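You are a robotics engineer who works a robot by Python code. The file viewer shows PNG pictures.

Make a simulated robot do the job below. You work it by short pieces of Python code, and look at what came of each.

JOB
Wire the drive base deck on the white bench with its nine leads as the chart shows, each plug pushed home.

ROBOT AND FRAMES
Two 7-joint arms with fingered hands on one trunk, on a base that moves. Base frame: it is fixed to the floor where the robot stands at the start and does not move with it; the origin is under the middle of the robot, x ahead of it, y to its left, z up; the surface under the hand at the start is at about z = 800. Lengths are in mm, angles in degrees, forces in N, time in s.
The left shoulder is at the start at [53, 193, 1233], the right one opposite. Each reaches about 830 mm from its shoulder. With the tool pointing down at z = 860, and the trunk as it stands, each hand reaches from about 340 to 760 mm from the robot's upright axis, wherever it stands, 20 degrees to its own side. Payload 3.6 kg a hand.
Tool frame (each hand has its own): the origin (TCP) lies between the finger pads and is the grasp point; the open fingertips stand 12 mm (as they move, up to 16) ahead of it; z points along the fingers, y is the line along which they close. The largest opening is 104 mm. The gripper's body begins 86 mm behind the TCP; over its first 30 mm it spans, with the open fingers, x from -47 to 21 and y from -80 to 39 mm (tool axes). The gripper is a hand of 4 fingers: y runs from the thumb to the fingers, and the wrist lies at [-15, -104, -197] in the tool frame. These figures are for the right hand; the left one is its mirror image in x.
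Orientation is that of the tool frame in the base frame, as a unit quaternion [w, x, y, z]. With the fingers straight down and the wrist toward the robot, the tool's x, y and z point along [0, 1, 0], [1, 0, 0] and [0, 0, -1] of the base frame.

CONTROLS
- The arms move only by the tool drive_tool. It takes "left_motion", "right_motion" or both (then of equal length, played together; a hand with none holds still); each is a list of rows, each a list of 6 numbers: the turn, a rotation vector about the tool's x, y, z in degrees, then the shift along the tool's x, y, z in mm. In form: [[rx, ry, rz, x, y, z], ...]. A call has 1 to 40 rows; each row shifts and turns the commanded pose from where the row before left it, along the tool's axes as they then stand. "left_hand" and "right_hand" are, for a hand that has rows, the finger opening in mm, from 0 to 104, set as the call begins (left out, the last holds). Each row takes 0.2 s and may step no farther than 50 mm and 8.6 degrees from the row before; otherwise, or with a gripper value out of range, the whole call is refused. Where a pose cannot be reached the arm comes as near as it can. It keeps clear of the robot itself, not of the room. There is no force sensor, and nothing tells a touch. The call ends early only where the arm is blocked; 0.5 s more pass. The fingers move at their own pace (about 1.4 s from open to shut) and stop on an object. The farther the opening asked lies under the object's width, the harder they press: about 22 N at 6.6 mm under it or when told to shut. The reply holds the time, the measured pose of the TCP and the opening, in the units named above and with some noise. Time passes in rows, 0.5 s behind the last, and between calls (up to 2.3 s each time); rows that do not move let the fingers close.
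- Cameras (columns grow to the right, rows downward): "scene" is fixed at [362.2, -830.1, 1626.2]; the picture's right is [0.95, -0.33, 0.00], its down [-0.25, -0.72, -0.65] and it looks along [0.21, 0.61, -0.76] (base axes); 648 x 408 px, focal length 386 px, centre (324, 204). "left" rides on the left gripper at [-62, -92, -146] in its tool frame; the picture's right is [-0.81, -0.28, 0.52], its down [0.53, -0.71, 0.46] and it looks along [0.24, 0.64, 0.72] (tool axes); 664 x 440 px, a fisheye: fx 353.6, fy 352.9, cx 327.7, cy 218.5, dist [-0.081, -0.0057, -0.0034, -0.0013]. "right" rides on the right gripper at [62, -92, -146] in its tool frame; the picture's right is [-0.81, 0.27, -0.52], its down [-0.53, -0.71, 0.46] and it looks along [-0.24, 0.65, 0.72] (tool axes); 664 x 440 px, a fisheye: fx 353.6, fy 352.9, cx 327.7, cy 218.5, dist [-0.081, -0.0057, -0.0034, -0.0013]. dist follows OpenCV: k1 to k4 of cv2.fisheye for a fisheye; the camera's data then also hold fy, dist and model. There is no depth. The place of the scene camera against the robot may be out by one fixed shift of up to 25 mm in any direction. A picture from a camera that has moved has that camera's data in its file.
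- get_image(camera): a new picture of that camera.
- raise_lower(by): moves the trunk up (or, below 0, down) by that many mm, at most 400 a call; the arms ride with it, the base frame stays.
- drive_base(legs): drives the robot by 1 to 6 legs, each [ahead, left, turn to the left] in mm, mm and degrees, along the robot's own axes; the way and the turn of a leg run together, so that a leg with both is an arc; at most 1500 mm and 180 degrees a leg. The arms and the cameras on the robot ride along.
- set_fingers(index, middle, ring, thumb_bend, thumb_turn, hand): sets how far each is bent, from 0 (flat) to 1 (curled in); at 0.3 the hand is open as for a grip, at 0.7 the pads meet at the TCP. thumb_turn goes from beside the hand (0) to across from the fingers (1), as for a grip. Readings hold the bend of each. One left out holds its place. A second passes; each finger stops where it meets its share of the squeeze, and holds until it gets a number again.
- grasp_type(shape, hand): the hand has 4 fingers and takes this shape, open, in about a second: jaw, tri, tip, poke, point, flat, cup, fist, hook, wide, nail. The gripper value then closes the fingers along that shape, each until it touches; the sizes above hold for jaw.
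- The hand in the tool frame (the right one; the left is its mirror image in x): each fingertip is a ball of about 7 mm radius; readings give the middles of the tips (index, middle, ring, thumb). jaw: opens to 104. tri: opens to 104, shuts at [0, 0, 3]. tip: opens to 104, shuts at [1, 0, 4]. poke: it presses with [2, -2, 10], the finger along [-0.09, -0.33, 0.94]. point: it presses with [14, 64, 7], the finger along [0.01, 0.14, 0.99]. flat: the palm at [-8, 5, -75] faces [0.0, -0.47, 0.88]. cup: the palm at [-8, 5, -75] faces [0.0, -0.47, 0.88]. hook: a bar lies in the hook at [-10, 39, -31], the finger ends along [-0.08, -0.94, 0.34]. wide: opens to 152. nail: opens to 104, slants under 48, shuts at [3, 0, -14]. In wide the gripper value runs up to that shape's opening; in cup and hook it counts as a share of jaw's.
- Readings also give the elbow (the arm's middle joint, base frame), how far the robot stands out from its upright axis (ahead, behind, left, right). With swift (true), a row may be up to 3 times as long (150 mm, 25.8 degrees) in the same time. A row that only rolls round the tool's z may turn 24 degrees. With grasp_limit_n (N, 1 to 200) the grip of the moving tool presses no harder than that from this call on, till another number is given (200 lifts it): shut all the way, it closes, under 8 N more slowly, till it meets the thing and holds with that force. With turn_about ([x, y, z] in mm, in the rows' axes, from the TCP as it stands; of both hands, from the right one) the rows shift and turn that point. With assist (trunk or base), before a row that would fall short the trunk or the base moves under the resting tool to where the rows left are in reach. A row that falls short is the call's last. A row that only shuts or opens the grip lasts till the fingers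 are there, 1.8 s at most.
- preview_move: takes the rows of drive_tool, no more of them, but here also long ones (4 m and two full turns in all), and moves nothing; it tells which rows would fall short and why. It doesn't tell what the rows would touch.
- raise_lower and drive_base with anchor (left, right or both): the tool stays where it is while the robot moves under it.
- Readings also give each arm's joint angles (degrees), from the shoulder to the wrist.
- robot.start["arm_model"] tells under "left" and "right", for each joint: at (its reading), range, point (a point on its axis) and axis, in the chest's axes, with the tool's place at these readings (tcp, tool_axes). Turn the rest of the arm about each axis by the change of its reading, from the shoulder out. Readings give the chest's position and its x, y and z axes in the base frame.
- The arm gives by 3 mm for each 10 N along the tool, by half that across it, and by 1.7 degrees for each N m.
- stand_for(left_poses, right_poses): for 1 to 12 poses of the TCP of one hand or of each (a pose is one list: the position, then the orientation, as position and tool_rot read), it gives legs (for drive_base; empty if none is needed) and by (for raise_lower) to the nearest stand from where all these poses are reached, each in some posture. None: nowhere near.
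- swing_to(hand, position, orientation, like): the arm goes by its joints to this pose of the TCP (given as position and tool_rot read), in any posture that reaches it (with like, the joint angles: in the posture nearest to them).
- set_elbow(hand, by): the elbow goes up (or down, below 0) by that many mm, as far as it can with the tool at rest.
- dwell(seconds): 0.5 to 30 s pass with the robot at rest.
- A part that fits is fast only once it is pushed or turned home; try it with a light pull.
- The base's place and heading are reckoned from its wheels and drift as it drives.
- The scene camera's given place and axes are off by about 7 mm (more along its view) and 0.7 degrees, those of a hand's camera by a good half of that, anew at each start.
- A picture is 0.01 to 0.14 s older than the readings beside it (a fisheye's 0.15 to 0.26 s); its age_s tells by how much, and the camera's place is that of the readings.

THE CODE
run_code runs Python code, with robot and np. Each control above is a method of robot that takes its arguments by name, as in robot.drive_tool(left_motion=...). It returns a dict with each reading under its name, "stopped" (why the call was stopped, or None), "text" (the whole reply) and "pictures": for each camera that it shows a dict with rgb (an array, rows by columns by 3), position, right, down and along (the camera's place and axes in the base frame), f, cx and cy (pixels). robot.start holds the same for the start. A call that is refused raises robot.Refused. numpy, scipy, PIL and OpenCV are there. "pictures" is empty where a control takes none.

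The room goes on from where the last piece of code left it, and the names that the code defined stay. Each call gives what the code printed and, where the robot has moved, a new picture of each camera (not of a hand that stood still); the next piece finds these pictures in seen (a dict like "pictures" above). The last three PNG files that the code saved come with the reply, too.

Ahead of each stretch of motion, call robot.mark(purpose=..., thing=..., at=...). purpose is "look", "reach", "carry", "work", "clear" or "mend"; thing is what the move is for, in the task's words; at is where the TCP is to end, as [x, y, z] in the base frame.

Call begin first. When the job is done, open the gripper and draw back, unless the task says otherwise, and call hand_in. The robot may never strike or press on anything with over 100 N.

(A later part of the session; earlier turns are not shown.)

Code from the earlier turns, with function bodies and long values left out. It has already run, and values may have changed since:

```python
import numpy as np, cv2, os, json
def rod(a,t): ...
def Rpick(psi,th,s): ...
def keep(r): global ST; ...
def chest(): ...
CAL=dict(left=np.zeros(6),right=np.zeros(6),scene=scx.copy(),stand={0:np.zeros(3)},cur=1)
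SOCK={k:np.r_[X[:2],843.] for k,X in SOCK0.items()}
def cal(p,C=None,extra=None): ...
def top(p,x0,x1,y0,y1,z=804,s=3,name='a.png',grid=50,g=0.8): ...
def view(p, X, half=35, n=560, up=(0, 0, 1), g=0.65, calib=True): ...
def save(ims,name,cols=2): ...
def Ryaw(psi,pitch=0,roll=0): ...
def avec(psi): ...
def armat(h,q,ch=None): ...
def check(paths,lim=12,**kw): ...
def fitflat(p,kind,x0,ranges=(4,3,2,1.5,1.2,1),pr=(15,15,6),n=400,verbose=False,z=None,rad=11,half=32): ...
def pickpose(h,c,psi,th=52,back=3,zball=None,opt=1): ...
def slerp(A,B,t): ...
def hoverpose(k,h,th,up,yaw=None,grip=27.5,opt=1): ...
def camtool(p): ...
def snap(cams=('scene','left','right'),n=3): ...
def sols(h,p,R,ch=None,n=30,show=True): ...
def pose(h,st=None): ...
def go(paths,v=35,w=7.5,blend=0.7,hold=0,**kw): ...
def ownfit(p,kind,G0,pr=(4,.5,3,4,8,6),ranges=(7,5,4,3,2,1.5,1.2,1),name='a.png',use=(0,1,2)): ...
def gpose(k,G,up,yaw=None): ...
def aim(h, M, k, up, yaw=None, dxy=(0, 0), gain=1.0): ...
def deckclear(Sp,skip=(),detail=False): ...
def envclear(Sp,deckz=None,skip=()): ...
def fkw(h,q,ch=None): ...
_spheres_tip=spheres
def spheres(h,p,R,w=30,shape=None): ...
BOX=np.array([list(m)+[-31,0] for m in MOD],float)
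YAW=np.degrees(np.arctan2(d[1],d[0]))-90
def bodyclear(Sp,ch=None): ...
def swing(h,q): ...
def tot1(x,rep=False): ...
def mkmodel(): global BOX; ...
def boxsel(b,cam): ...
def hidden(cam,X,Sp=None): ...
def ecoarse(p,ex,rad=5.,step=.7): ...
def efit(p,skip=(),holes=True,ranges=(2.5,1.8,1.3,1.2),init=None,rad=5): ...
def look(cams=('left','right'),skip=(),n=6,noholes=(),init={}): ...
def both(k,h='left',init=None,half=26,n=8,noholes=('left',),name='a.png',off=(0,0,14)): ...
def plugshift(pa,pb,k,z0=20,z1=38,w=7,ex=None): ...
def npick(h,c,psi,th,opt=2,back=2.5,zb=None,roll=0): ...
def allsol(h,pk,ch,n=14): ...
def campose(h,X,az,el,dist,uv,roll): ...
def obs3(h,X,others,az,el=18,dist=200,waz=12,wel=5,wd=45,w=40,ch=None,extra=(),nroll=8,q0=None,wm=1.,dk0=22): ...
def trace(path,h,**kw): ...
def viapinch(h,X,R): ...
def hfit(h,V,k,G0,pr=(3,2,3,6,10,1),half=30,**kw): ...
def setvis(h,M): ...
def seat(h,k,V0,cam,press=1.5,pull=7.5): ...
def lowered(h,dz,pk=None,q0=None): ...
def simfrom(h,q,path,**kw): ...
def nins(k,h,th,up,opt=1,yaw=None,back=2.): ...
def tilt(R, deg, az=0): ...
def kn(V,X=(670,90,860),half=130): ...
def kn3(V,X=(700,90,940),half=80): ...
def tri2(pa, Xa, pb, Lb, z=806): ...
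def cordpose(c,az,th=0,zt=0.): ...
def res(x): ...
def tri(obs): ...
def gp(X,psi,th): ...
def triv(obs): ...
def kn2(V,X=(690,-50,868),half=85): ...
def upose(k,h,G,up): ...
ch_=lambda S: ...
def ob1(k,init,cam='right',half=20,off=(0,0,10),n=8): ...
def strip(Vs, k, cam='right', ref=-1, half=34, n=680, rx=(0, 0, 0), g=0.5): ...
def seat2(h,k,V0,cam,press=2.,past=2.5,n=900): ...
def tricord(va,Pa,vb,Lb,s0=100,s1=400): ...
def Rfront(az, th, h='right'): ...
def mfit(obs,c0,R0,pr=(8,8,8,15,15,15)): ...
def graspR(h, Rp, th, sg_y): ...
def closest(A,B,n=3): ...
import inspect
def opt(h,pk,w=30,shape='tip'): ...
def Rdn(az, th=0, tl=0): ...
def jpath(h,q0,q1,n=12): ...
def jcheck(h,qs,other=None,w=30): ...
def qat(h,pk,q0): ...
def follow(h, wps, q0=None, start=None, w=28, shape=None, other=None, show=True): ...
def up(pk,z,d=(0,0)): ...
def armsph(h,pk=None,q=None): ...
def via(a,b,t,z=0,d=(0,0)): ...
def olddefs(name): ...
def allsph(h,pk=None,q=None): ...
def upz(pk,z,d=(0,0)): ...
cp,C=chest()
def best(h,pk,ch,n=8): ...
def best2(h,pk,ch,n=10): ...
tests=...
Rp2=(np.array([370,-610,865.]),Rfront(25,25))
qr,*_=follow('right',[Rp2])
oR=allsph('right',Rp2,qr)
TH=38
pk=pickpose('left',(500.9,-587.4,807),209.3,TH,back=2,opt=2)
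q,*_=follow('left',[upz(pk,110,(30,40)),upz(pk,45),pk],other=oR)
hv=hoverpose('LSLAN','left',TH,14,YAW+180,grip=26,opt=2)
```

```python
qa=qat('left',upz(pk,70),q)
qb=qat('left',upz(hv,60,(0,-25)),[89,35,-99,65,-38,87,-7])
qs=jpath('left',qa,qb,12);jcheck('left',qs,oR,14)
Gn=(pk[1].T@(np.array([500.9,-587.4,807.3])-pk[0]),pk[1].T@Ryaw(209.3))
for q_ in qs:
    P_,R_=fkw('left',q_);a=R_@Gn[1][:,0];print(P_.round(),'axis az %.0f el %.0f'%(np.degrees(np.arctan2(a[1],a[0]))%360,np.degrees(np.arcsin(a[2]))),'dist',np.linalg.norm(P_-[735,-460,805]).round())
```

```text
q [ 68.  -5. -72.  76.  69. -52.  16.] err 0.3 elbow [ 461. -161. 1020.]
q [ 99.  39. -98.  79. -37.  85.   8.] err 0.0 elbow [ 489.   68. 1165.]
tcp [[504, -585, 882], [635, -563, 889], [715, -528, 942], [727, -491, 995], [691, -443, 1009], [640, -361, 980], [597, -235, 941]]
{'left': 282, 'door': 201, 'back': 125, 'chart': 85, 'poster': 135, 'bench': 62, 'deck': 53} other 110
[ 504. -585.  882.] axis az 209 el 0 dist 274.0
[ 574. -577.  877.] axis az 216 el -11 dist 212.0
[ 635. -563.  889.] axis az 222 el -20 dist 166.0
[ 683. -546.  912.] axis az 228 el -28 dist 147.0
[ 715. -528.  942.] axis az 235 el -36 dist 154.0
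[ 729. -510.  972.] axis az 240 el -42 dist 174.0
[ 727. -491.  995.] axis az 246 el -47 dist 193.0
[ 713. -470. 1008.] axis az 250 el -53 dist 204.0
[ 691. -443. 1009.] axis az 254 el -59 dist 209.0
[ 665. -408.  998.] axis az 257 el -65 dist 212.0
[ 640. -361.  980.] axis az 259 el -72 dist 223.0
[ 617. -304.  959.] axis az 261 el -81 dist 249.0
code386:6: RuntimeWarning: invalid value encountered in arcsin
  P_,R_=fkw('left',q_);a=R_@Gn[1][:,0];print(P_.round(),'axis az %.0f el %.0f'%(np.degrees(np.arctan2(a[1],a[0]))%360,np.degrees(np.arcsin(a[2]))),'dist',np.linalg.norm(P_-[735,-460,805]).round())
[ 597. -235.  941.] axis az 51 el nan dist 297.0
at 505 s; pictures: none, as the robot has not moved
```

```python
def plugpose(G,c,az,el,roll=0):
    Rp=rod(avec(az+90),np.radians(-el))@Ryaw(az)@rod([1,0,0],np.radians(roll));R=Rp@G[1].T;return np.array(c,float)-R@G[0],R
def showq(h,qs,G,anc):
    for q_ in qs:
        P_,R_=fkw(h,q_);a=R_@G[1][:,0];d=R_.T@(np.array(anc)-P_);print('  ',P_.round(),'axis az %.0f el %.0f'%(np.degrees(np.arctan2(a[1],a[0]))%360,np.degrees(np.arcsin(np.clip(a[2],-1,1)))),'anchor in tool',d.round(),np.linalg.norm(d).round())
for c,az,el in (((560,-420,900),160,-30),((560,-380,920),140,-60),((580,-330,930),130,-80)):
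    Mp=plugpose(Gn,c,az,el);qm,*_=follow('left',[upz(pk,50),Mp],q,pk,w=14,other=oR)
    showq('left',jpath('left',qm,qb,6),Gn,(735,-460,805))
print(Gn)
```

```text
n 12 err 0.0 margin 15 {'bench': 2, 'deck': 55} body 116 other 111 q [ 81  10 -72  85  88 -75 -41] elbow [ 507.  -79. 1074.]
   [ 561. -420.  906.] axis az 160 el -30 anchor in tool [189. -22.  75.] 205.0
   [ 697. -426.  905.] axis az 185 el -56 anchor in tool [  5.  25. 110.] 113.0
   [ 792. -416.  964.] axis az 243 el -72 anchor in tool [-156.   -1.   79.] 175.0
   [ 807. -413. 1033.] axis az 291 el -63 anchor in tool [-241.  -15.   36.] 244.0
   [ 752. -404. 1054.] axis az 295 el -58 anchor in tool [-248.   -1.   62.] 255.0
   [ 668. -354. 1009.] axis az 288 el -67 anchor in tool [-165.  -30.  170.] 239.0
   [ 597. -235.  941.] axis az 51 el -90 anchor in tool [  26. -151.  254.] 297.0
n 16 err 0.0 margin 15 {'bench': 3, 'deck': 55} body 117 other 110 q [ 80  27 -73 109  83 -63 -65] elbow [ 485.   11. 1079.]
   [ 559. -379.  926.] axis az 140 el -60 anchor in tool [128. -51. 182.] 229.0
   [ 676. -394.  950.] axis az 175 el -80 anchor in tool [-41.  33. 162.] 170.0
   [ 748. -395. 1009.] axis az 300 el -74 anchor in tool [-187.   27.  102.] 215.0
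   [ 753. -397. 1061.] axis az 307 el -58 anchor in tool [-258.    6.   56.] 264.0
   [ 706. -390. 1064.] axis az 299 el -53 anchor in tool [-258.   -6.   81.] 270.0
   [ 644. -344. 1011.] axis az 289 el -65 anchor in tool [-173.  -50.  179.] 254.0
   [ 597. -235.  941.] axis az 51 el -90 anchor in tool [  26. -151.  254.] 297.0
n 18 err 0.0 margin 15 {'bench': 3, 'deck': 55} body 117 other 110 q [  72   42  -67  114   95  -53 -100] elbow [ 435.   83. 1076.]
   [ 578. -327.  935.] axis az 130 el -80 anchor in tool [ 64. -35. 232.] 243.0
   [ 695. -324.  956.] axis az 3 el -85 anchor in tool [-68. 110. 162.] 207.0
   [ 763. -323. 1015.] axis az 333 el -66 anchor in tool [-205.  127.   75.] 252.0
   [ 763. -338. 1070.] axis az 322 el -50 anchor in tool [-278.   88.   31.] 293.0
   [ 710. -353. 1075.] axis az 307 el -46 anchor in tool [-280.   38.   71.] 291.0
   [ 642. -330. 1018.] axis az 292 el -60 anchor in tool [-193.  -41.  180.] 267.0
   [ 597. -235.  941.] axis az 51 el -90 anchor in tool [  26. -151.  254.] 297.0
(array([-0.5 , -0.  ,  6.11]), array([[-0.79, -0.  , -0.62],
       [ 0.  ,  1.  ,  0.  ],
       [ 0.62, -0.  , -0.79]]))
at 505 s; pictures: none, as the robot has not moved
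```

```python
cB=np.array([500.9,-587.4,807.3])
for TH in (38,42):
    pk=pickpose('right',cB,209.3,TH,back=3,opt=1);print(TH,best2('right',pk,chest(),24))
    h1=upz(pickpose('right',cB,205,TH-6,back=3,opt=1),45);print('   hover',best2('right',h1,chest(),16))
    print('   ins',{k:v for k,v in envclear(spheres('right',*hoverpose('LSLAN','right',TH,0,grip=15),14,'tip')).items() if v<40})
```

```text
38 m8 c66 [23, -15, 4, 106, -68, -101, 27] / m10 c9 [108, 31, -137, 106, -108, 96, -48]
   hover m3 c92 [25, -10, 0, 116, -63, -112, 26] / m6 c94 [25, -13, 2, 116, 114, 109, -156]
   ins {'deck': 5}
42 m9 c60 [24, -12, 0, 103, -68, -106, 27] / m6 c58 [24, -9, -3, 103, 115, 109, -151]
   hover m6 c94 [27, -17, 5, 112, -72, -106, 21] / m2 c89 [26, -10, -1, 112, 114, 113, -156]
   ins {'deck': 5}
at 505 s; pictures: none, as the robot has not moved
```

```python
CORD=np.array([[515,-125,893,22],[570,-105,893,22],[630,-85,888,25],[690,-70,888,30],[620,0,888,30],[790,-172,890,25],[699,-96,888,22],[688,-282,872,18]],float)
TH=41;pk=pickpose('right',cB,209.3,TH,back=3,opt=1);h1=upz(pickpose('right',cB,205,TH-5,back=3,opt=1),42)
qh=qat('right',h1,[27,-15,4,112,-70,-106,21])
q,*_=follow('right',[pk],qh,h1)
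Gn=(pk[1].T@(cB-pk[0]),pk[1].T@Ryaw(209.3))
hv=hoverpose('LSLAN','right',TH,14,YAW,grip=27,opt=1)
car=[upz(plugpose(Gn,cB,203,-6),28),plugpose(Gn,(520,-510,875),170,-20),plugpose(Gn,(570,-380,900),120,-55),upz(hv,22,(0,-35)),hv]
qi,*_=follow('right',car,q,pk,w=14)
oI=allsph('right',hv,qi)
for az in (-40,0): o=obs3('left',SOCK['LSLAN'],[oI,CORD],az,el=22,dist=200,waz=20,wel=6)
```

```text
q [  26.  -16.    4.  112.  -71. -107.   22.] err 0.2 elbow [ 284. -405.  931.]
n 4 err 0.0 margin 7 {'bench': -2, 'deck': 59} body 2 other 999 q [  24  -15    3  103  -70 -102   26] elbow [ 272. -411.  928.]
n 38 err 117.7 margin 2 {'bench': 1, 'deck': 25} body -56 other 999 q [ 28  17 -40 118  13 -52  68] elbow [ 283. -564.  929.]
J 2.0 az/el/d -43 23 222 uv [593. 220.] tcp [ 615. -128.  978.] cam [448. -73. 927.] q [  14.   70.  -35.  126. -110.  -29.  116.] elbow [ 241.  183. 1102.] env 53 deck 64 other 34 body 227 turn 98
J 13.0 az/el/d -26 34 180 uv [495. 206.] tcp [ 642. -176.  915.] cam [ 462. -148.  940.] q [ 56.  59. -74. 131. -21. -46.  30.] elbow [ 345.  151. 1081.] env 75 deck 32 other 19 body 187 turn 94
J 2.7 az/el/d -42 22 232 uv [543.  94.] tcp [ 439. -252.  910.] cam [436. -70. 927.] q [-18.  31.  -7. 128.  95. -46. 108.] elbow [  85.   57. 1005.] env 37 deck 23 other 62 body 125 turn 132
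J 13.0 az/el/d 7 27 174 uv [473. 199.] tcp [ 613. -163.  908.] cam [ 443. -231.  919.] q [ 67.  41. -95. 130. -31. -98.  41.] elbow [ 412.   79. 1045.] env 88 deck 23 other 17 body 117 turn 90
J 5.7 az/el/d -23 16 241 uv [598. 236.] tcp [ 551. -106.  973.] cam [ 383. -122.  904.] q [ 22.  69. -68. 131. -98. -69.  93.] elbow [ 247.  179. 1093.] env 53 deck 49 other 32 body 158 turn 93
J 50.7 az/el/d -12 28 212 uv [481. 201.] tcp [ 562. -277.  910.] cam [ 413. -173.  939.] q [  91.   25. -131.  134.  -22.  -91.  -24.] elbow [ 501.    6. 1104.] env 63 deck 28 other -5 body 69 turn 175
at 505 s; pictures: none, as the robot has not moved
```

```python
for th in (12,22):
    pk=pickpose('left',cB,209.3,th,back=1,opt=2);q,*_=follow('left',[upz(pk,100,(30,40)),upz(pk,40),pk],other=oR)
    for c,ps in (((585,-420,807),120),((600,-425,807),135),((560,-415,807),130)):
        pl_=pickpose('left',c,ps,th,back=1,opt=2);print(th,c,ps)
        follow('left',[upz(pk,45),via(pk,pl_,.5,70),upz(pl_,30),pl_],q,pk,w=14,other=oR)
for c,ps in (((585,-420,807),120),((600,-425,807),135),((560,-415,807),130)):
    p2=pickpose('right',c,ps,50);print(c,ps,best2('right',p2,chest(),14),{k:v for k,v in envclear(spheres('right',*p2,26,'tip')).items() if v<40})
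```

```text
n 15 err 0.0 margin 14 {'bench': -2, 'deck': 59} body 122 other 102 q [ 67  -9 -84  77  37 -53  29] elbow [ 450. -183. 1016.]
12 (585, -420, 807) 120
n 17 err 5.2 margin 2 {'bench': -2, 'deck': 44} body 122 other 104 q [  87  -21  -90   20  105  -92 -106] elbow [ 487. -243. 1107.]
12 (600, -425, 807) 135
n 15 err 1.0 margin 2 {'bench': -2, 'deck': 47} body 122 other 104 q [ 86 -21 -81  15 100 -88 -99] elbow [ 488. -243. 1107.]
12 (560, -415, 807) 130
n 15 err 0.1 margin 14 {'bench': -2, 'deck': 28} body 123 other 104 q [ 81  -8 -81  46  97 -87 -86] elbow [ 499. -176. 1076.]
n 14 err 0.1 margin 15 {'bench': -2, 'deck': 58} body 123 other 110 q [ 66  -8 -80  74  50 -49  21] elbow [ 448. -175. 1011.]
22 (585, -420, 807) 120
n 17 err 27.5 margin 2 {'bench': -2, 'deck': 46} body 124 other 110 q [  87  -21  -90   22  103  -94 -100] elbow [ 487. -243. 1107.]
22 (600, -425, 807) 135
n 15 err 24.0 margin 2 {'chart': 44, 'bench': -2, 'deck': 49} body 124 other 110 q [ 87 -21 -90  16 109 -89 -93] elbow [ 488. -243. 1109.]
22 (560, -415, 807) 130
n 15 err 5.0 margin 2 {'bench': -2, 'deck': 33} body 124 other 109 q [ 85 -21 -90  20 106 -93 -93] elbow [ 484. -243. 1100.]
(585, -420, 807) 120 m10 c95 [93, 16, -120, 38, 139, -105, 146] / m12 c96 [96, 14, -131, 38, -32, 103, -37] {'bench': -2}
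(600, -425, 807) 135 none {'chart': 22, 'bench': -2}
(560, -415, 807) 130 m2 c90 [96, -21, 127, 46, -127, -107, 103] / m12 c99 [99, 13, -135, 46, -35, 100, -39] {'bench': -2, 'deck': 37}
at 505 s; pictures: none, as the robot has not moved
```

```python
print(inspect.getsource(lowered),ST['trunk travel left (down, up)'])
def best3(h,pk,ch,n=14):
    o=sols(h,*pk,ch=ch,n=n,show=False);out=[]
    for sg in (-1,1):
        oo=[(min(x[0],x[3],bodyclear(armat(h,x[1],ch)[:7],ch)-10,40),x) for x in o if x[1][5]*sg>0]
        if oo: s,b=max(oo,key=lambda x:x[0]);out.append('s%.0f m%.0f c%d %s e%s'%(s,b[0],b[3],b[1].round().astype(int).tolist(),b[2].round().astype(int).tolist()))
    return ' / '.join(out) or 'none'
for by in (40,80,120):
    c2=lowered(by);print(by,c2[0].round(),c2[1][:,0].round(2))
    print('  B1b',best3('right',pickpose('right',cB,209.3,42,back=3,opt=1),c2))
    print('  LSLAN',best3('right',hoverpose('LSLAN','right',42,0,grip=15),c2))
    print('  B2a o2',best3('right',pickpose('right',(702,-573,807),15,35,opt=2),c2))
```

```text
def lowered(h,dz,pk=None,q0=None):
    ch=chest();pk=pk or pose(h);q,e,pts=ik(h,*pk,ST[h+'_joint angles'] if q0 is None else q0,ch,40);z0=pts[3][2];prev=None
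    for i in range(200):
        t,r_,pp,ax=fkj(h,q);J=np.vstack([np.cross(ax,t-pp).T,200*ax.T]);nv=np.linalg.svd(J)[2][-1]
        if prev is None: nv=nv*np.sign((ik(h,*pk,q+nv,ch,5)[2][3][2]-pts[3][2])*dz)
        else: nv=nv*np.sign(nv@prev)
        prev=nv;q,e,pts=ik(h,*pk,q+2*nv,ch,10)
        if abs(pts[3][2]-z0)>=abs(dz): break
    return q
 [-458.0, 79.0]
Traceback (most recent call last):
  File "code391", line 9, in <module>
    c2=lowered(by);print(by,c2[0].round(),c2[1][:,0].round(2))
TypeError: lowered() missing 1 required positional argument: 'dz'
at 505 s; pictures: none, as the robot has not moved
```

```python
hist={}
for k,v in list(globals().items()):
    if isinstance(v,dict) and k.startswith('V'):
        for c in v:
            if isinstance(v[c],dict) and 'st' in v[c]:
                s=v[c]['st'];hist[(round(s['chest position'][2]/4)*4)]=(round(s['chest position'][0]-s['robot x, y, heading'][0]),np.round(s['chest axes'][0],2).tolist())
print(hist)
for d in ((0,0,70),(0,-110,0),(0,-110,70),(-60,0,70)):
    c2=(cp+d,C);print(d)
    print('  B1b',best3('right',pickpose('right',cB,209.3,42,back=3,opt=1),c2))
    print('  LSLAN',best3('right',hoverpose('LSLAN','right',42,0,grip=15),c2))
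```

```text
{1240: (35, [0.93, -0.0, -0.37]), 1236: (34, [0.93, -0.0, -0.38])}
(0, 0, 70)
  B1b s11 m11 c90 [24, -5, -5, 89, -58, -104, 42] e[272, -459, 989] / s16 m16 c32 [93, 27, -131, 89, -113, 96, -55] e[498, -613, 1188]
  LSLAN s40 m43 c101 [28, 20, -48, 101, 7, -34, 74] e[284, -574, 1002] / s8 m8 c44 [79, 27, -115, 101, 156, 43, -20] e[469, -609, 1131]
(0, -110, 0)
  B1b s-16 m8 c-16 [100, 16, -125, 95, 81, -107, 133] e[529, -661, 1146] / s-5 m14 c-5 [104, 12, -131, 95, -94, 101, -46] e[536, -646, 1165]
  LSLAN s33 m33 c36 [45, 10, -66, 102, -4, -51, 97] e[366, -628, 946]
(0, -110, 70)
  B1b s-6 m7 c-6 [85, 15, -118, 82, 67, -108, 127] e[500, -655, 1146] / s-8 m4 c-8 [83, 16, -114, 82, -117, 111, -54] e[494, -661, 1136]
  LSLAN s31 m35 c31 [51, 12, -79, 89, -13, -41, 117] e[388, -633, 1029]
(-60, 0, 70)
  B1b s13 m13 c95 [36, -10, 3, 75, -63, -98, 42] e[273, -437, 1006] / s17 m17 c60 [90, 25, -122, 75, -117, 98, -68] e[438, -599, 1173]
  LSLAN s40 m44 c110 [43, 21, -57, 91, 11, -30, 83] e[295, -580, 1025] / s4 m4 c100 [34, 13, -41, 91, -160, 33, -121] e[255, -542, 1001]
at 505 s; pictures: none, as the robot has not moved
```

```python
for TH in (25,32,40):
    pk=pickpose('left',cB,209.3,TH,back=2,opt=2);q,*_=follow('left',[upz(pk,100,(30,40)),upz(pk,40),pk],other=oR,show=False)
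    Gn=(pk[1].T@(cB-pk[0]),pk[1].T@Ryaw(209.3))
    hv=gpose('RDLAN',Gn,14);hv=hv if hv[1][0,1]<0 else gpose('RDLAN',Gn,14,YAW+180)
    car=[upz(pk,45),plugpose(Gn,(540,-470,885),165,-25),plugpose(Gn,(575,-360,905),120,-65),upz(hv,15,(0,-15)),hv,upz(hv,-32)]
    print(TH);follow('left',car,q,pk,w=14,other=oR);print('   ',best3('left',upz(hv,-26),chest(),20))
```

```text
25
n 26 err 14.1 margin 2 {'bench': 3, 'deck': -7} body 124 other 111 q [  53   14  -26   67   92 -113 -170] elbow [415. -42. 979.]
    s8 m8 c44 [89, 28, -106, 63, 154, -82, 164] e[499, 17, 1109] / s32 m32 c43 [88, 28, -103, 63, -28, 83, -15] e[496, 18, 1104]
32
n 26 err 0.3 margin 2 {'bench': 3, 'deck': -1} body 122 other 111 q [  60   19  -41   66   99 -106 -170] elbow [ 435.  -20. 1003.]
    s5 m5 c65 [97, 27, -117, 67, 159, -76, 167] e[513, 12, 1142] / s37 m37 c61 [93, 28, -108, 67, -29, 78, -9] e[504, 18, 1125]
40
n 26 err 0.1 margin 7 {'bench': 3, 'deck': -1} body 115 other 111 q [  70   25  -61   70  110  -96 -165] elbow [ 460.    6. 1040.]
    s10 m10 c47 [66, 23, -54, 71, 105, -100, -162] e[453, -1, 1028] / s38 m38 c80 [94, 28, -106, 71, -36, 77, 2] e[507, 18, 1132]
at 505 s; pictures: none, as the robot has not moved
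```

```python
TH=42;pk=pickpose('left',cB,209.3,TH,back=2.5,opt=2);hvp=upz(pk,38)
pth={'left':[upz(pk,125,(70,70)),hvp],'right':[(np.array([400,-540,895.]),Rfront(27,22)),Rp2]}
ok=check(pth)
if ok:
    robot.mark(purpose='reach',thing='blue LAN lead, plug for RIGHT DRIVE LAN',at=pk[0].round().tolist())
    go(pth,left_hand=24)
    V141=snap(n=5);ims=[]
    for c in ('left','right','scene'):
        x,im,P_=fitflat(V141[c],'LAN',(500.9,-587.4,209.3),n=400,rad=0);print(c,x.round(1));ims.append(im)
    save(ims,'a.png',3)
```

```text
left max err 0.0 q end [ 64.  -7. -70.  68.  75. -50.   6.] elbow [ 446. -167. 1006.] wrist [ 579. -424.  986.]
  clear {'left': 329, 'door': 228, 'back': 163, 'chart': 122, 'poster': 121, 'bench': 36, 'deck': 60} q6 max 71 worst elbow y 50
right max err 0.1 q end [-47.  41.  34. 110. -45.  69. -11.] elbow [  30. -703. 1125.] wrist [ 258. -778.  962.]
  clear {'left': 833, 'door': 715, 'back': 382, 'chart': 346, 'poster': 79, 'bench': 53, 'deck': 120} q6 max 69 worst elbow y -802
rows 15 between arms 110
left at [ 504.2 -584.5  849.2] err [-0.92  0.53 -0.45] 0.29 deg w 24.6 q [ 72.  -5. -83.  67.  87. -41.   6.] elbow [472.2, -157.1, 1032.8] t 508.7
right at [ 369.3 -608.9  865.5] err [-0.7  1.1  0.5] 0.19 deg w 27.7 q [-46.  41.  34. 109. -45.  69. -11.] elbow [29.9, -700.9, 1126.6] t 508.7
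left [ 502.6 -586.2  208.5]
right [ 506.5 -588.1  209.7]
scene [ 500.6 -587.3  209.4]
at 509 s; pictures: scene, right, left, a.png
```

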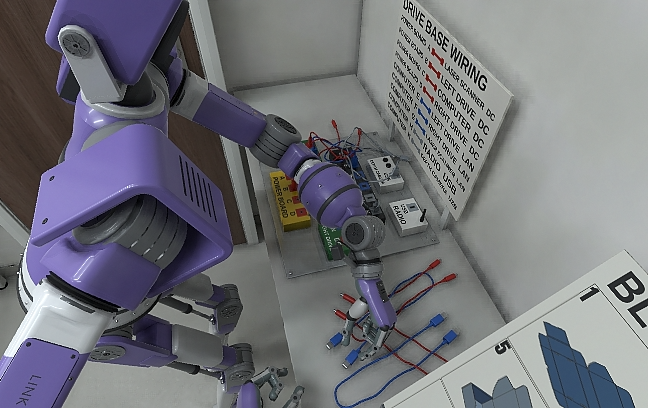

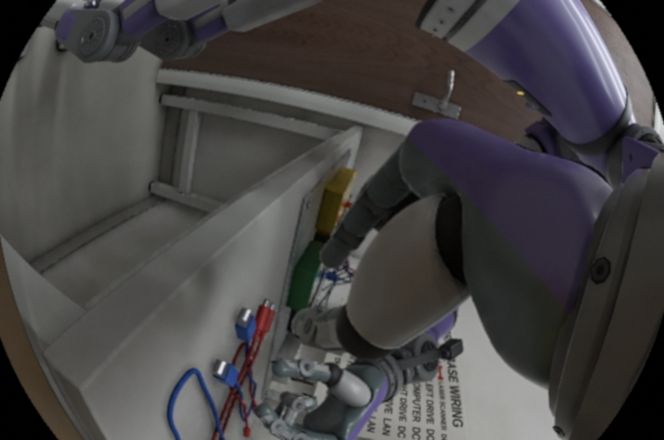

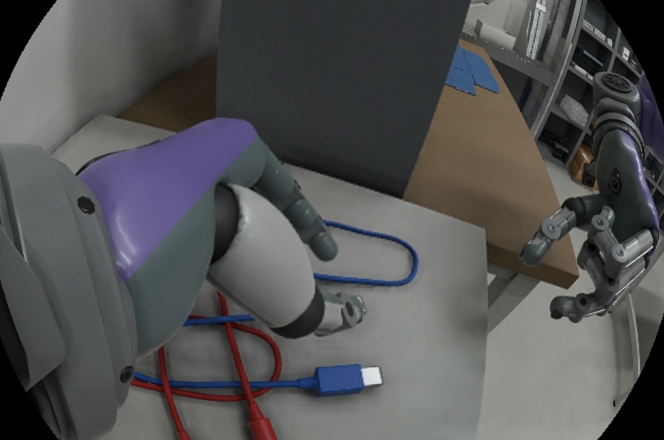

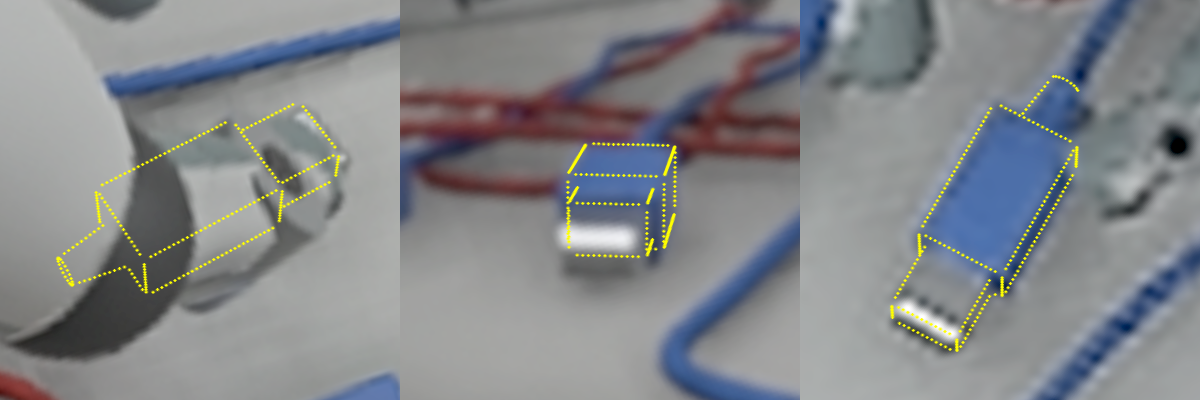

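```python
x,im,P_=fitflat(V141['left'],'LAN',(483.4,-543.4,200),n=400,rad=5);print(x);off=np.r_[x[:2]-[483.4,-543.4],0]
print('camtool-pose',camtool(cal(V141['left']) if 0 else V141['left'])[0]-pose('left')[0])
if np.linalg.norm(off)<4:
    pk=pickpose('left',cB+off,209.3,TH,back=2.5,opt=2)
    go({'left':[upz(pk,8),pk]},v=12)
    keep(robot.drive_tool(left_motion=[[0]*6],left_hand=0,grasp_limit_n=18));print('width',ST['left_gripper_width'])
    V142=snap(('left','right'),4)
    go({'left':[upz(pk,22)]},v=8)
    V143=snap(('left','right'),5)
    save([im]+[view(V[c],cB+[0,0,z],35,400)['rgb'] for V,z in ((V142,0),(V143,22)) for c in ('left','right')],'a.png',5)
```

```text
[ 483.78 -542.18  200.54]
camtool-pose [-0.59  0.47 -1.03]
left at [ 505.1 -583.3  813. ] err [-0.4   0.51  1.35] 0.29 deg w 24.6 q [ 70.  -7. -85.  60.  93. -38.  -2.] elbow [463.1, -166.7, 1022.7] t 510.2
width 9.8
left at [ 504.9 -582.1  833.6] err [-0.6   1.71 -0.05] 0.20 deg w 12.1 q [ 72.  -5. -85.  65.  91. -39.   4.] elbow [471.8, -156.2, 1032.2] t 512.9
at 513 s; pictures: scene, left, a.png
```

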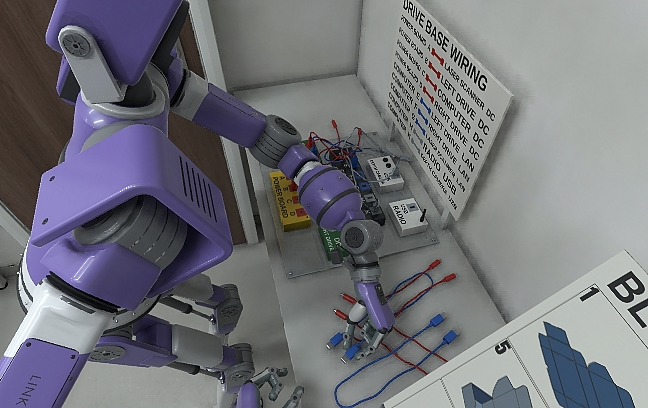

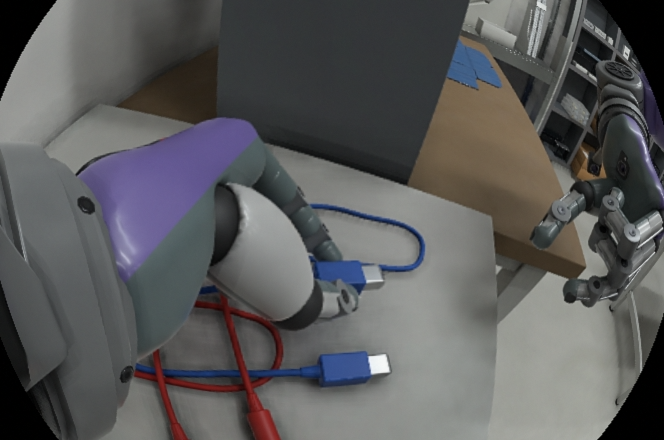

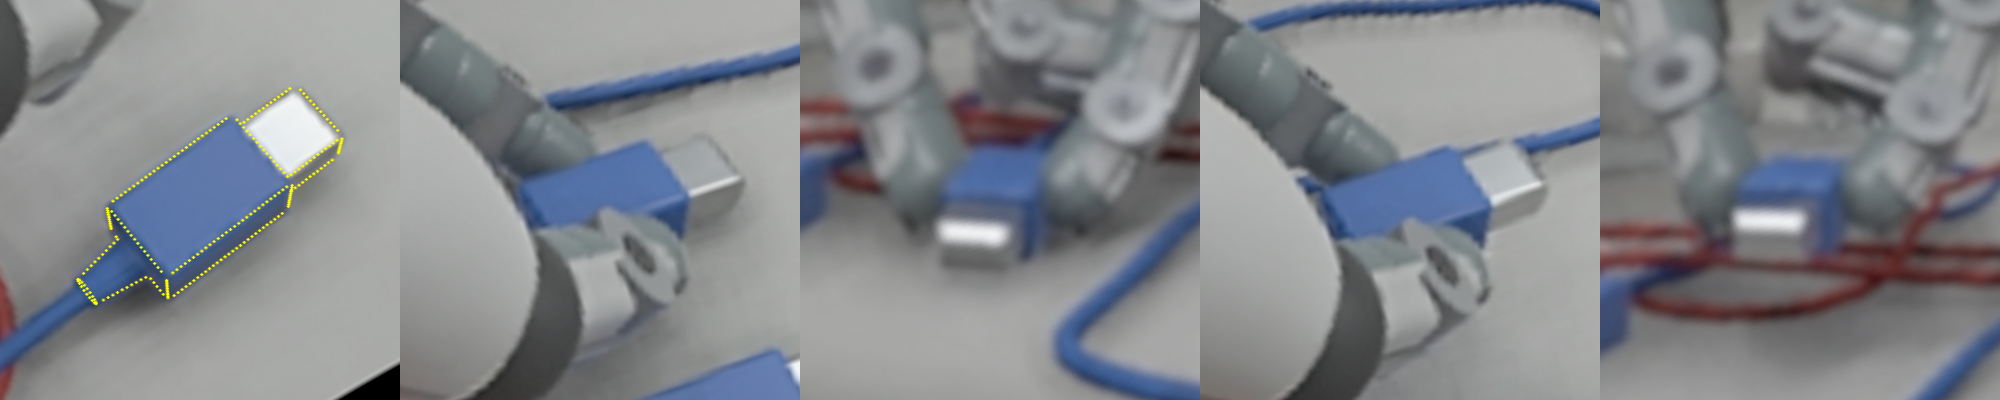

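```python
Gn=(pk[1].T@(cB+off-pk[0]),pk[1].T@Ryaw(209.3));print(Gn[0],Gn[1][:,0])
G=ownfit(V143['left'],'LAN',Gn,name='b.png')
def gflip(k,G,up_,sgn):
    hv=gpose(k,G,up_);return hv if hv[1][0,1]*sgn>0 else gpose(k,G,up_,YAW+180)
hv=gflip('RDLAN',G,14,-1)
car=[upz(pose('left'),25,(5,12)),plugpose(G,(540,-470,885),165,-25),plugpose(G,(575,-360,905),120,-65),upz(hv,15,(0,-15)),hv]
qi,*_=follow('left',car,w=14,other=allsph('right'))
oI=allsph('left',hv,qi)
o=obs3('right',SOCK['RDLAN'],[oI,np.array([[620,-340,880,20],[660,-390,850,20.]])],55,el=18,dist=190,waz=20,wel=5);OR_=o
```

```text
[-0.69  0.    6.47] [-0.74  0.    0.67]
x [-0.58 -0.57 -0.23 -5.44  4.26 -0.22] 
sd [0.21 0.3  0.45 0.42 0.49 0.5 ] inl [117] med res 0.65
G [-0.1  -0.57  6.25] axis [-0.69 -0.09  0.72] y [-0.07  1.    0.07]
n 23 err 0.1 margin 17 {'bench': 25, 'deck': 31} body 149 other 114 q [  77   25  -68   71  116  -97 -155] elbow [ 482.    4. 1069.]
J 1.5 az/el/d 57 18 208 uv [ 69. 208.] tcp [ 555. -310.  987.] cam [ 480. -454.  902.] q [ 11.  36. -22. 123. -55.  36.   6.] elbow [ 207. -663.  970.] env 74 deck 107 other 34 body 155 turn 30
J 1.6 az/el/d 53 17 216 uv [126. 177.] tcp [ 600. -343.  960.] cam [ 464. -453.  904.] q [ 15.  44. -31. 126. -59.   8.  28.] elbow [ 228. -695.  993.] env 77 deck 100 other 35 body 181 turn 28
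J 1.7 az/el/d 55 18 220 uv [121. 219.] tcp [ 599. -341.  956.] cam [ 468. -460.  907.] q [ 18.  45. -29. 122. -51.  16.  32.] elbow [ 238. -698.  996.] env 80 deck 93 other 36 body 199 turn 31
at 513 s; pictures: b.png
```

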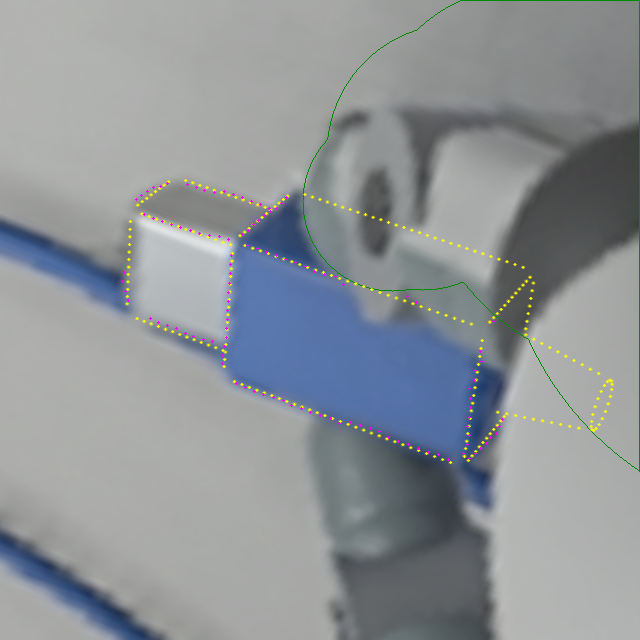

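```python
PR,RR=pose('right')
pth={'left':car,'right':[(PR+[10,25,25],RR),via(pose('right'),OR_[2],.4,15,(-25,-25)),OR_[2]]}
p1={'left':car[:3]}
if check(p1):
    robot.mark(purpose='carry',thing='blue LAN lead plug to RIGHT DRIVE LAN',at=hv[0].round().tolist())
    go(p1,v=20)
    V144=snap(n=5);print(ST['left_gripper_width'])
    im=top(V144['scene'],400,850,-700,-250,z=806,s=2.5,name='a.png')
    p2={'left':car[3:],'right':pth['right'][1:]};print(check(p2))
```

```text
left max err 0.0 q end [ 82.  23. -74.  91. 104. -74. -94.] elbow [ 497.   -6. 1088.] wrist [ 649. -253. 1093.]
  clear {'left': 348, 'door': 276, 'back': 178, 'chart': 137, 'poster': 126, 'bench': 24, 'deck': 56} q6 max 74 worst elbow y 1
rows 17 between arms 114
left at [ 573.6 -356.9  911.2] err [-0.33  1.53  0.21] 0.10 deg w 12.2 q [ 82.  23. -74.  91. 104. -74. -94.] elbow [497.1, -3.4, 1086.9] t 517.2
12.2
left max err 0.1 q end [  77.   25.  -68.   71.  116.  -97. -155.] elbow [ 481.    4. 1068.] wrist [ 713. -164. 1025.]
  clear {'left': 334, 'door': 258, 'back': 122, 'chart': 79, 'poster': 344, 'bench': 69, 'deck': 31} q6 max 97 worst elbow y 15
right max err 0.1 q end [ 10.  34. -20. 123. -58.  38.   8.] elbow [ 203. -656.  965.] wrist [ 452. -508.  973.]
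  clear {'left': 699, 'door': 609, 'back': 303, 'chart': 262, 'poster': 82, 'bench': 56, 'deck': 109} q6 max 69 worst elbow y -802
rows 13 between arms 35
True
at 518 s; pictures: scene, left, a.png
```

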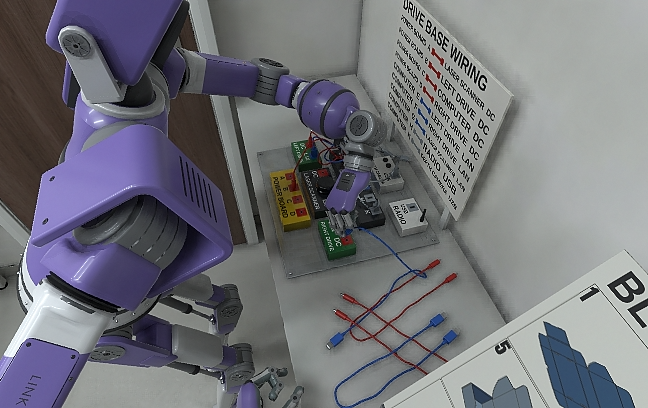

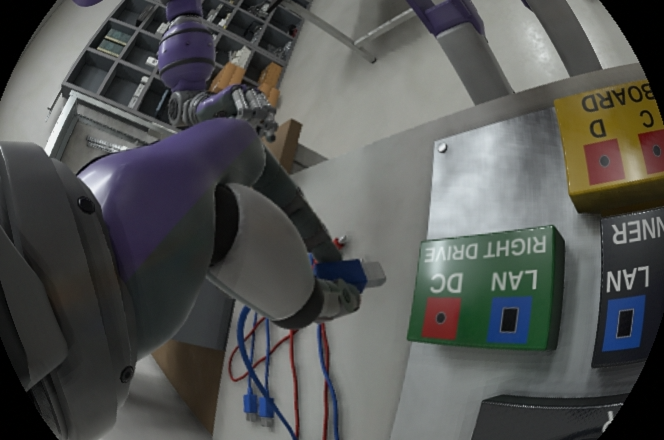

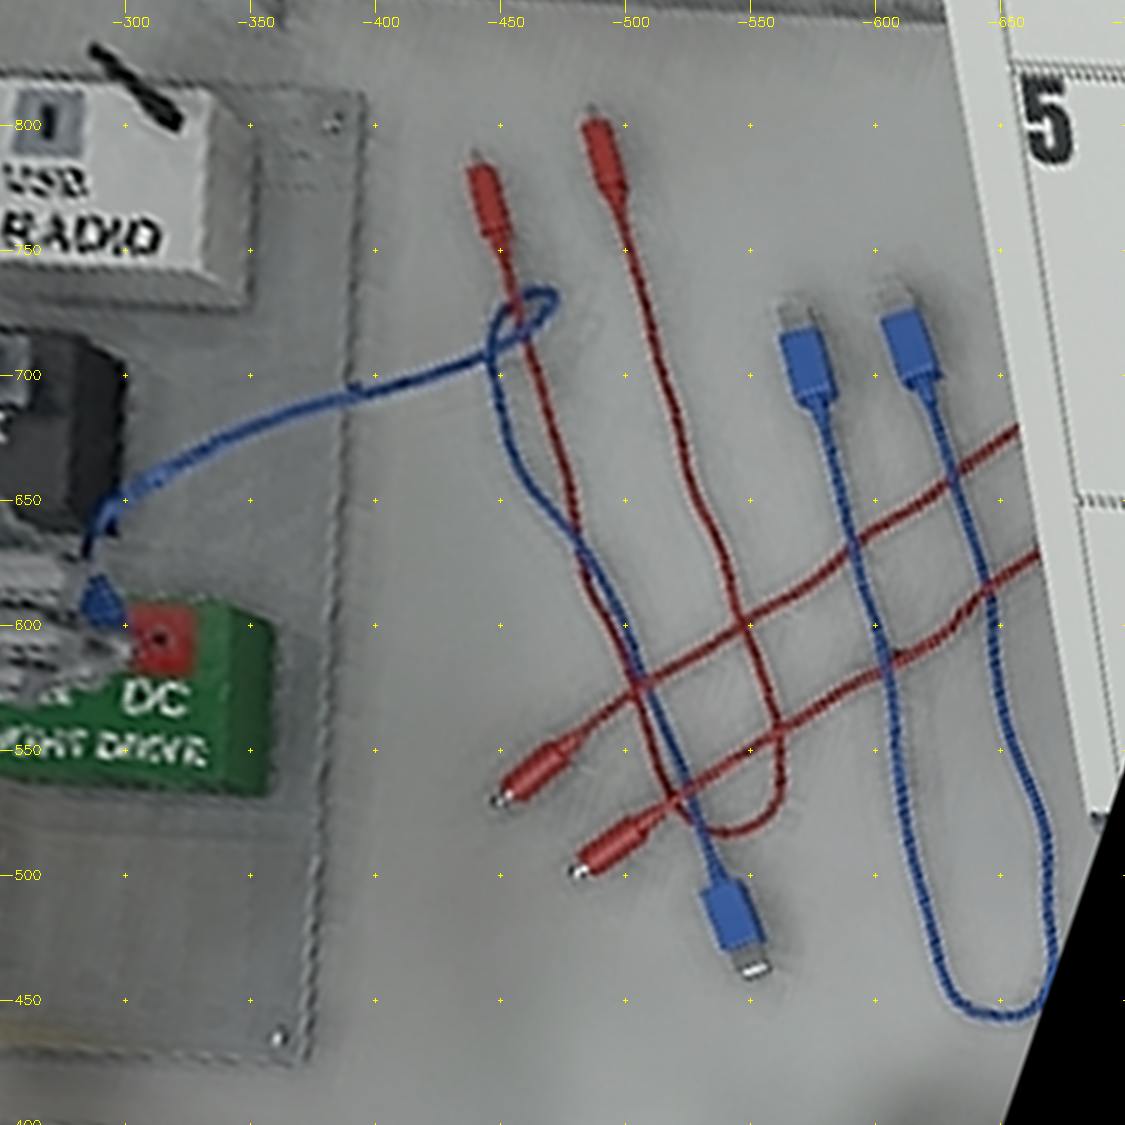

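```python
go(p2,v=30)
V145=both('RDLAN',noholes=(),name='b.png')
M1=hfit('left',V145,'RDLAN',G)
```

```text
left at [ 586.8 -281.5  881.5] err [-0.53  1.4  -0.85] 0.10 deg w 12.4 q [  77.   25.  -68.   70.  116.  -97. -155.] elbow [481.7, 3.0, 1069.0] t 521.0
right at [ 556.2 -310.7  987.9] err [ 1.55 -0.77  0.52] 0.16 deg w 27.7 q [ 10.  33. -19. 123. -59.  39.   9.] elbow [199.0, -647.6, 960.6] t 521.0
left 3 590 med 0.29 [-0.12  0.11  0.06 -3.24 -0.04 -0.77] sd [0.09 0.1  0.14]
right 1 617 med 0.43 [-0.35  0.05  0.1  -2.74  2.43  2.58] sd [0.19 0.21 0.21]
left picture right [-0.8  0.6  0. ] elev 25 px/mm 15.0
right picture right [ 0.84 -0.55  0.  ] elev 16 px/mm 15.0
x [-0.31 -0.56  1.13  2.16 -6.13  0.98] 
sd [0.04 0.08 0.11 0.36 0.57 0.6 ] inl [62, 113] med res 0.34
tip-socket [-4.46  4.51 13.71] lean x,y deg [-2.    6.07] yaw -0.9 | G [-0.67 -1.1   5.21] axis [-0.76 -0.06  0.64] vis-kin [-3.69 -0.57  0.09]
at 521 s; pictures: scene, right, left, b.png, a.png
```

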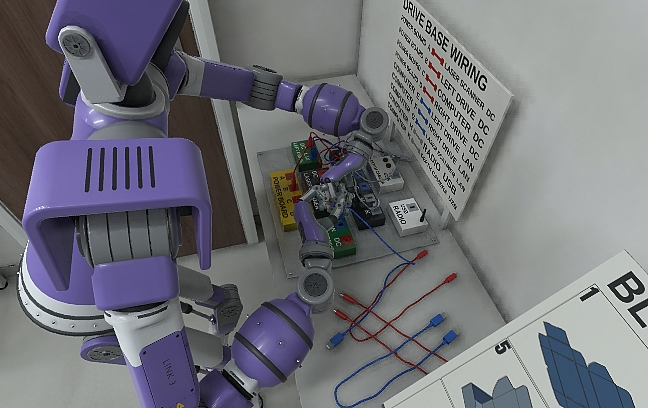

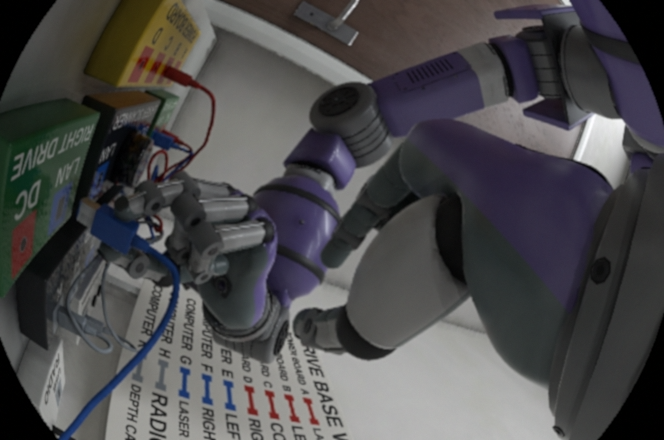

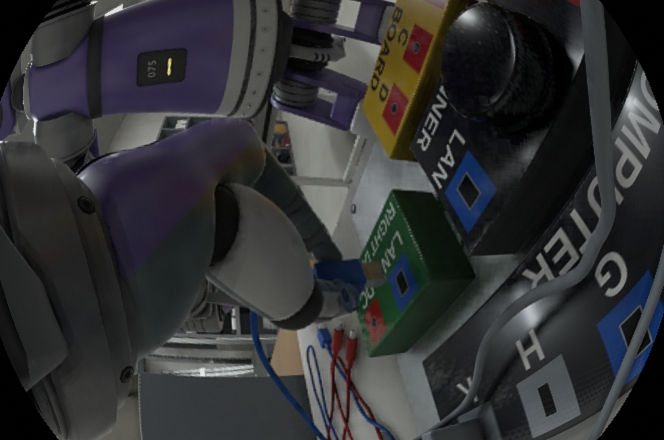

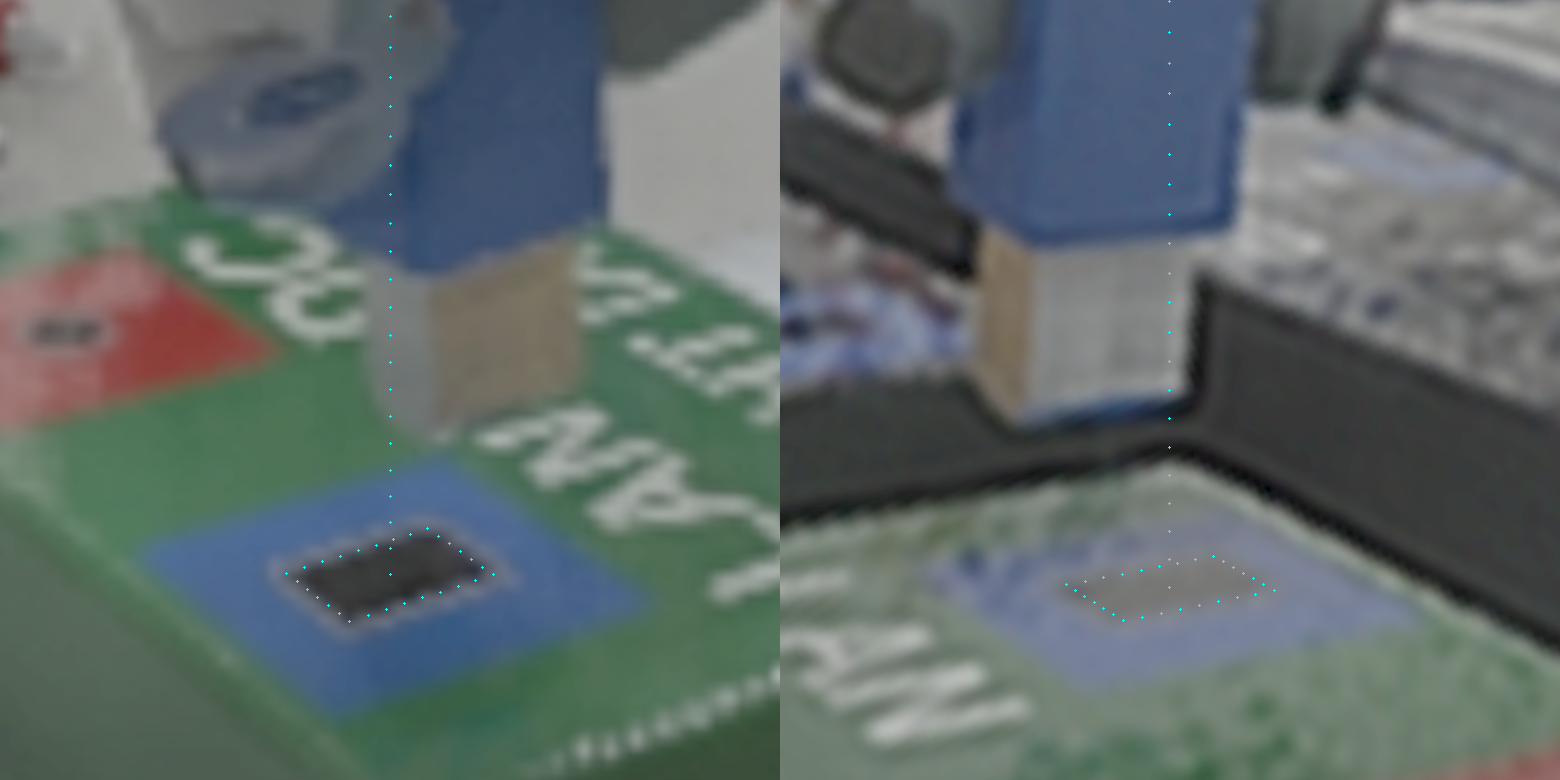

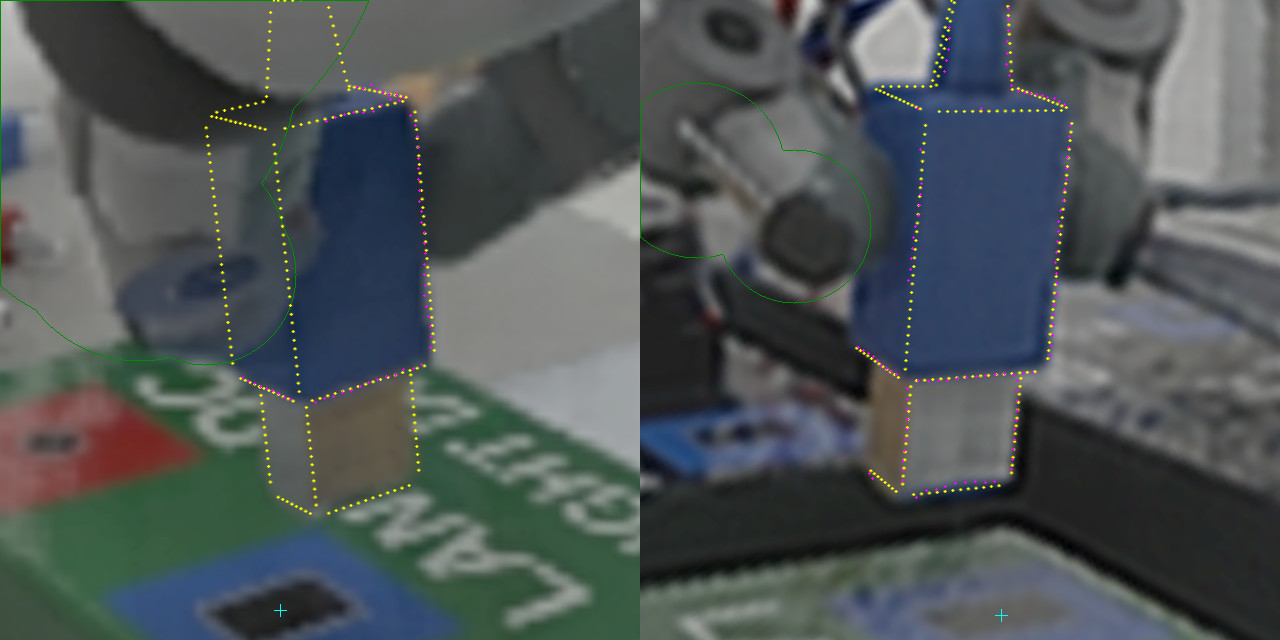

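```python
T=aim('left',M1,'RDLAN',3);print(T[0]);follow('left',[T,upz(T,-20)],w=14)
go({'left':[T]},v=6,w=3)
V146=both('RDLAN',init=V145,noholes=('left','right'),name='b.png',half=20,off=(0,0,8))
M2=hfit('left',V146,'RDLAN',M1['G'])
```

```text
[ 586.5  -283.56  870.66]
n 4 err 0.1 margin 7 {'bench': 37, 'deck': 0} body 224 other 999 q [  73   25  -67   67  116  -94 -165] elbow [ 468.    5. 1050.]
left at [ 590.2 -284.6  871.6] err [ 3.7  -1.04  0.94] 0.34 deg w 12.4 q [  74.   26.  -66.   69.  116.  -95. -162.] elbow [470.7, 9.3, 1059.6] t 522.3
left 0 601 med 0.35 [ 0.15 -0.03 -0.03 -3.21 -0.06  0.38] sd [0.07 0.1  0.1 ]
right 0 591 med 0.41 [ 0.15 -0.04 -0.1  -3.12  4.53  1.45] sd [0.2  0.21 0.22]
left picture right [-0.81  0.58  0.  ] elev 21 px/mm 19.5
right picture right [ 0.83 -0.56  0.  ] elev 18 px/mm 19.5
x [-0.23 -0.42  0.56 -0.05  0.42  0.47] 
sd [0.05 0.09 0.14 0.45 0.73 0.5 ] inl [59, 131] med res 0.32
tip-socket [0.34 0.07 4.26] lean x,y deg [ 0.04 -0.03] yaw -0.6 | G [-0.83 -1.52  4.63] axis [-0.76 -0.06  0.65] vis-kin [-3.83  0.57  0.11]
at 522 s; pictures: scene, left, b.png, a.png
```

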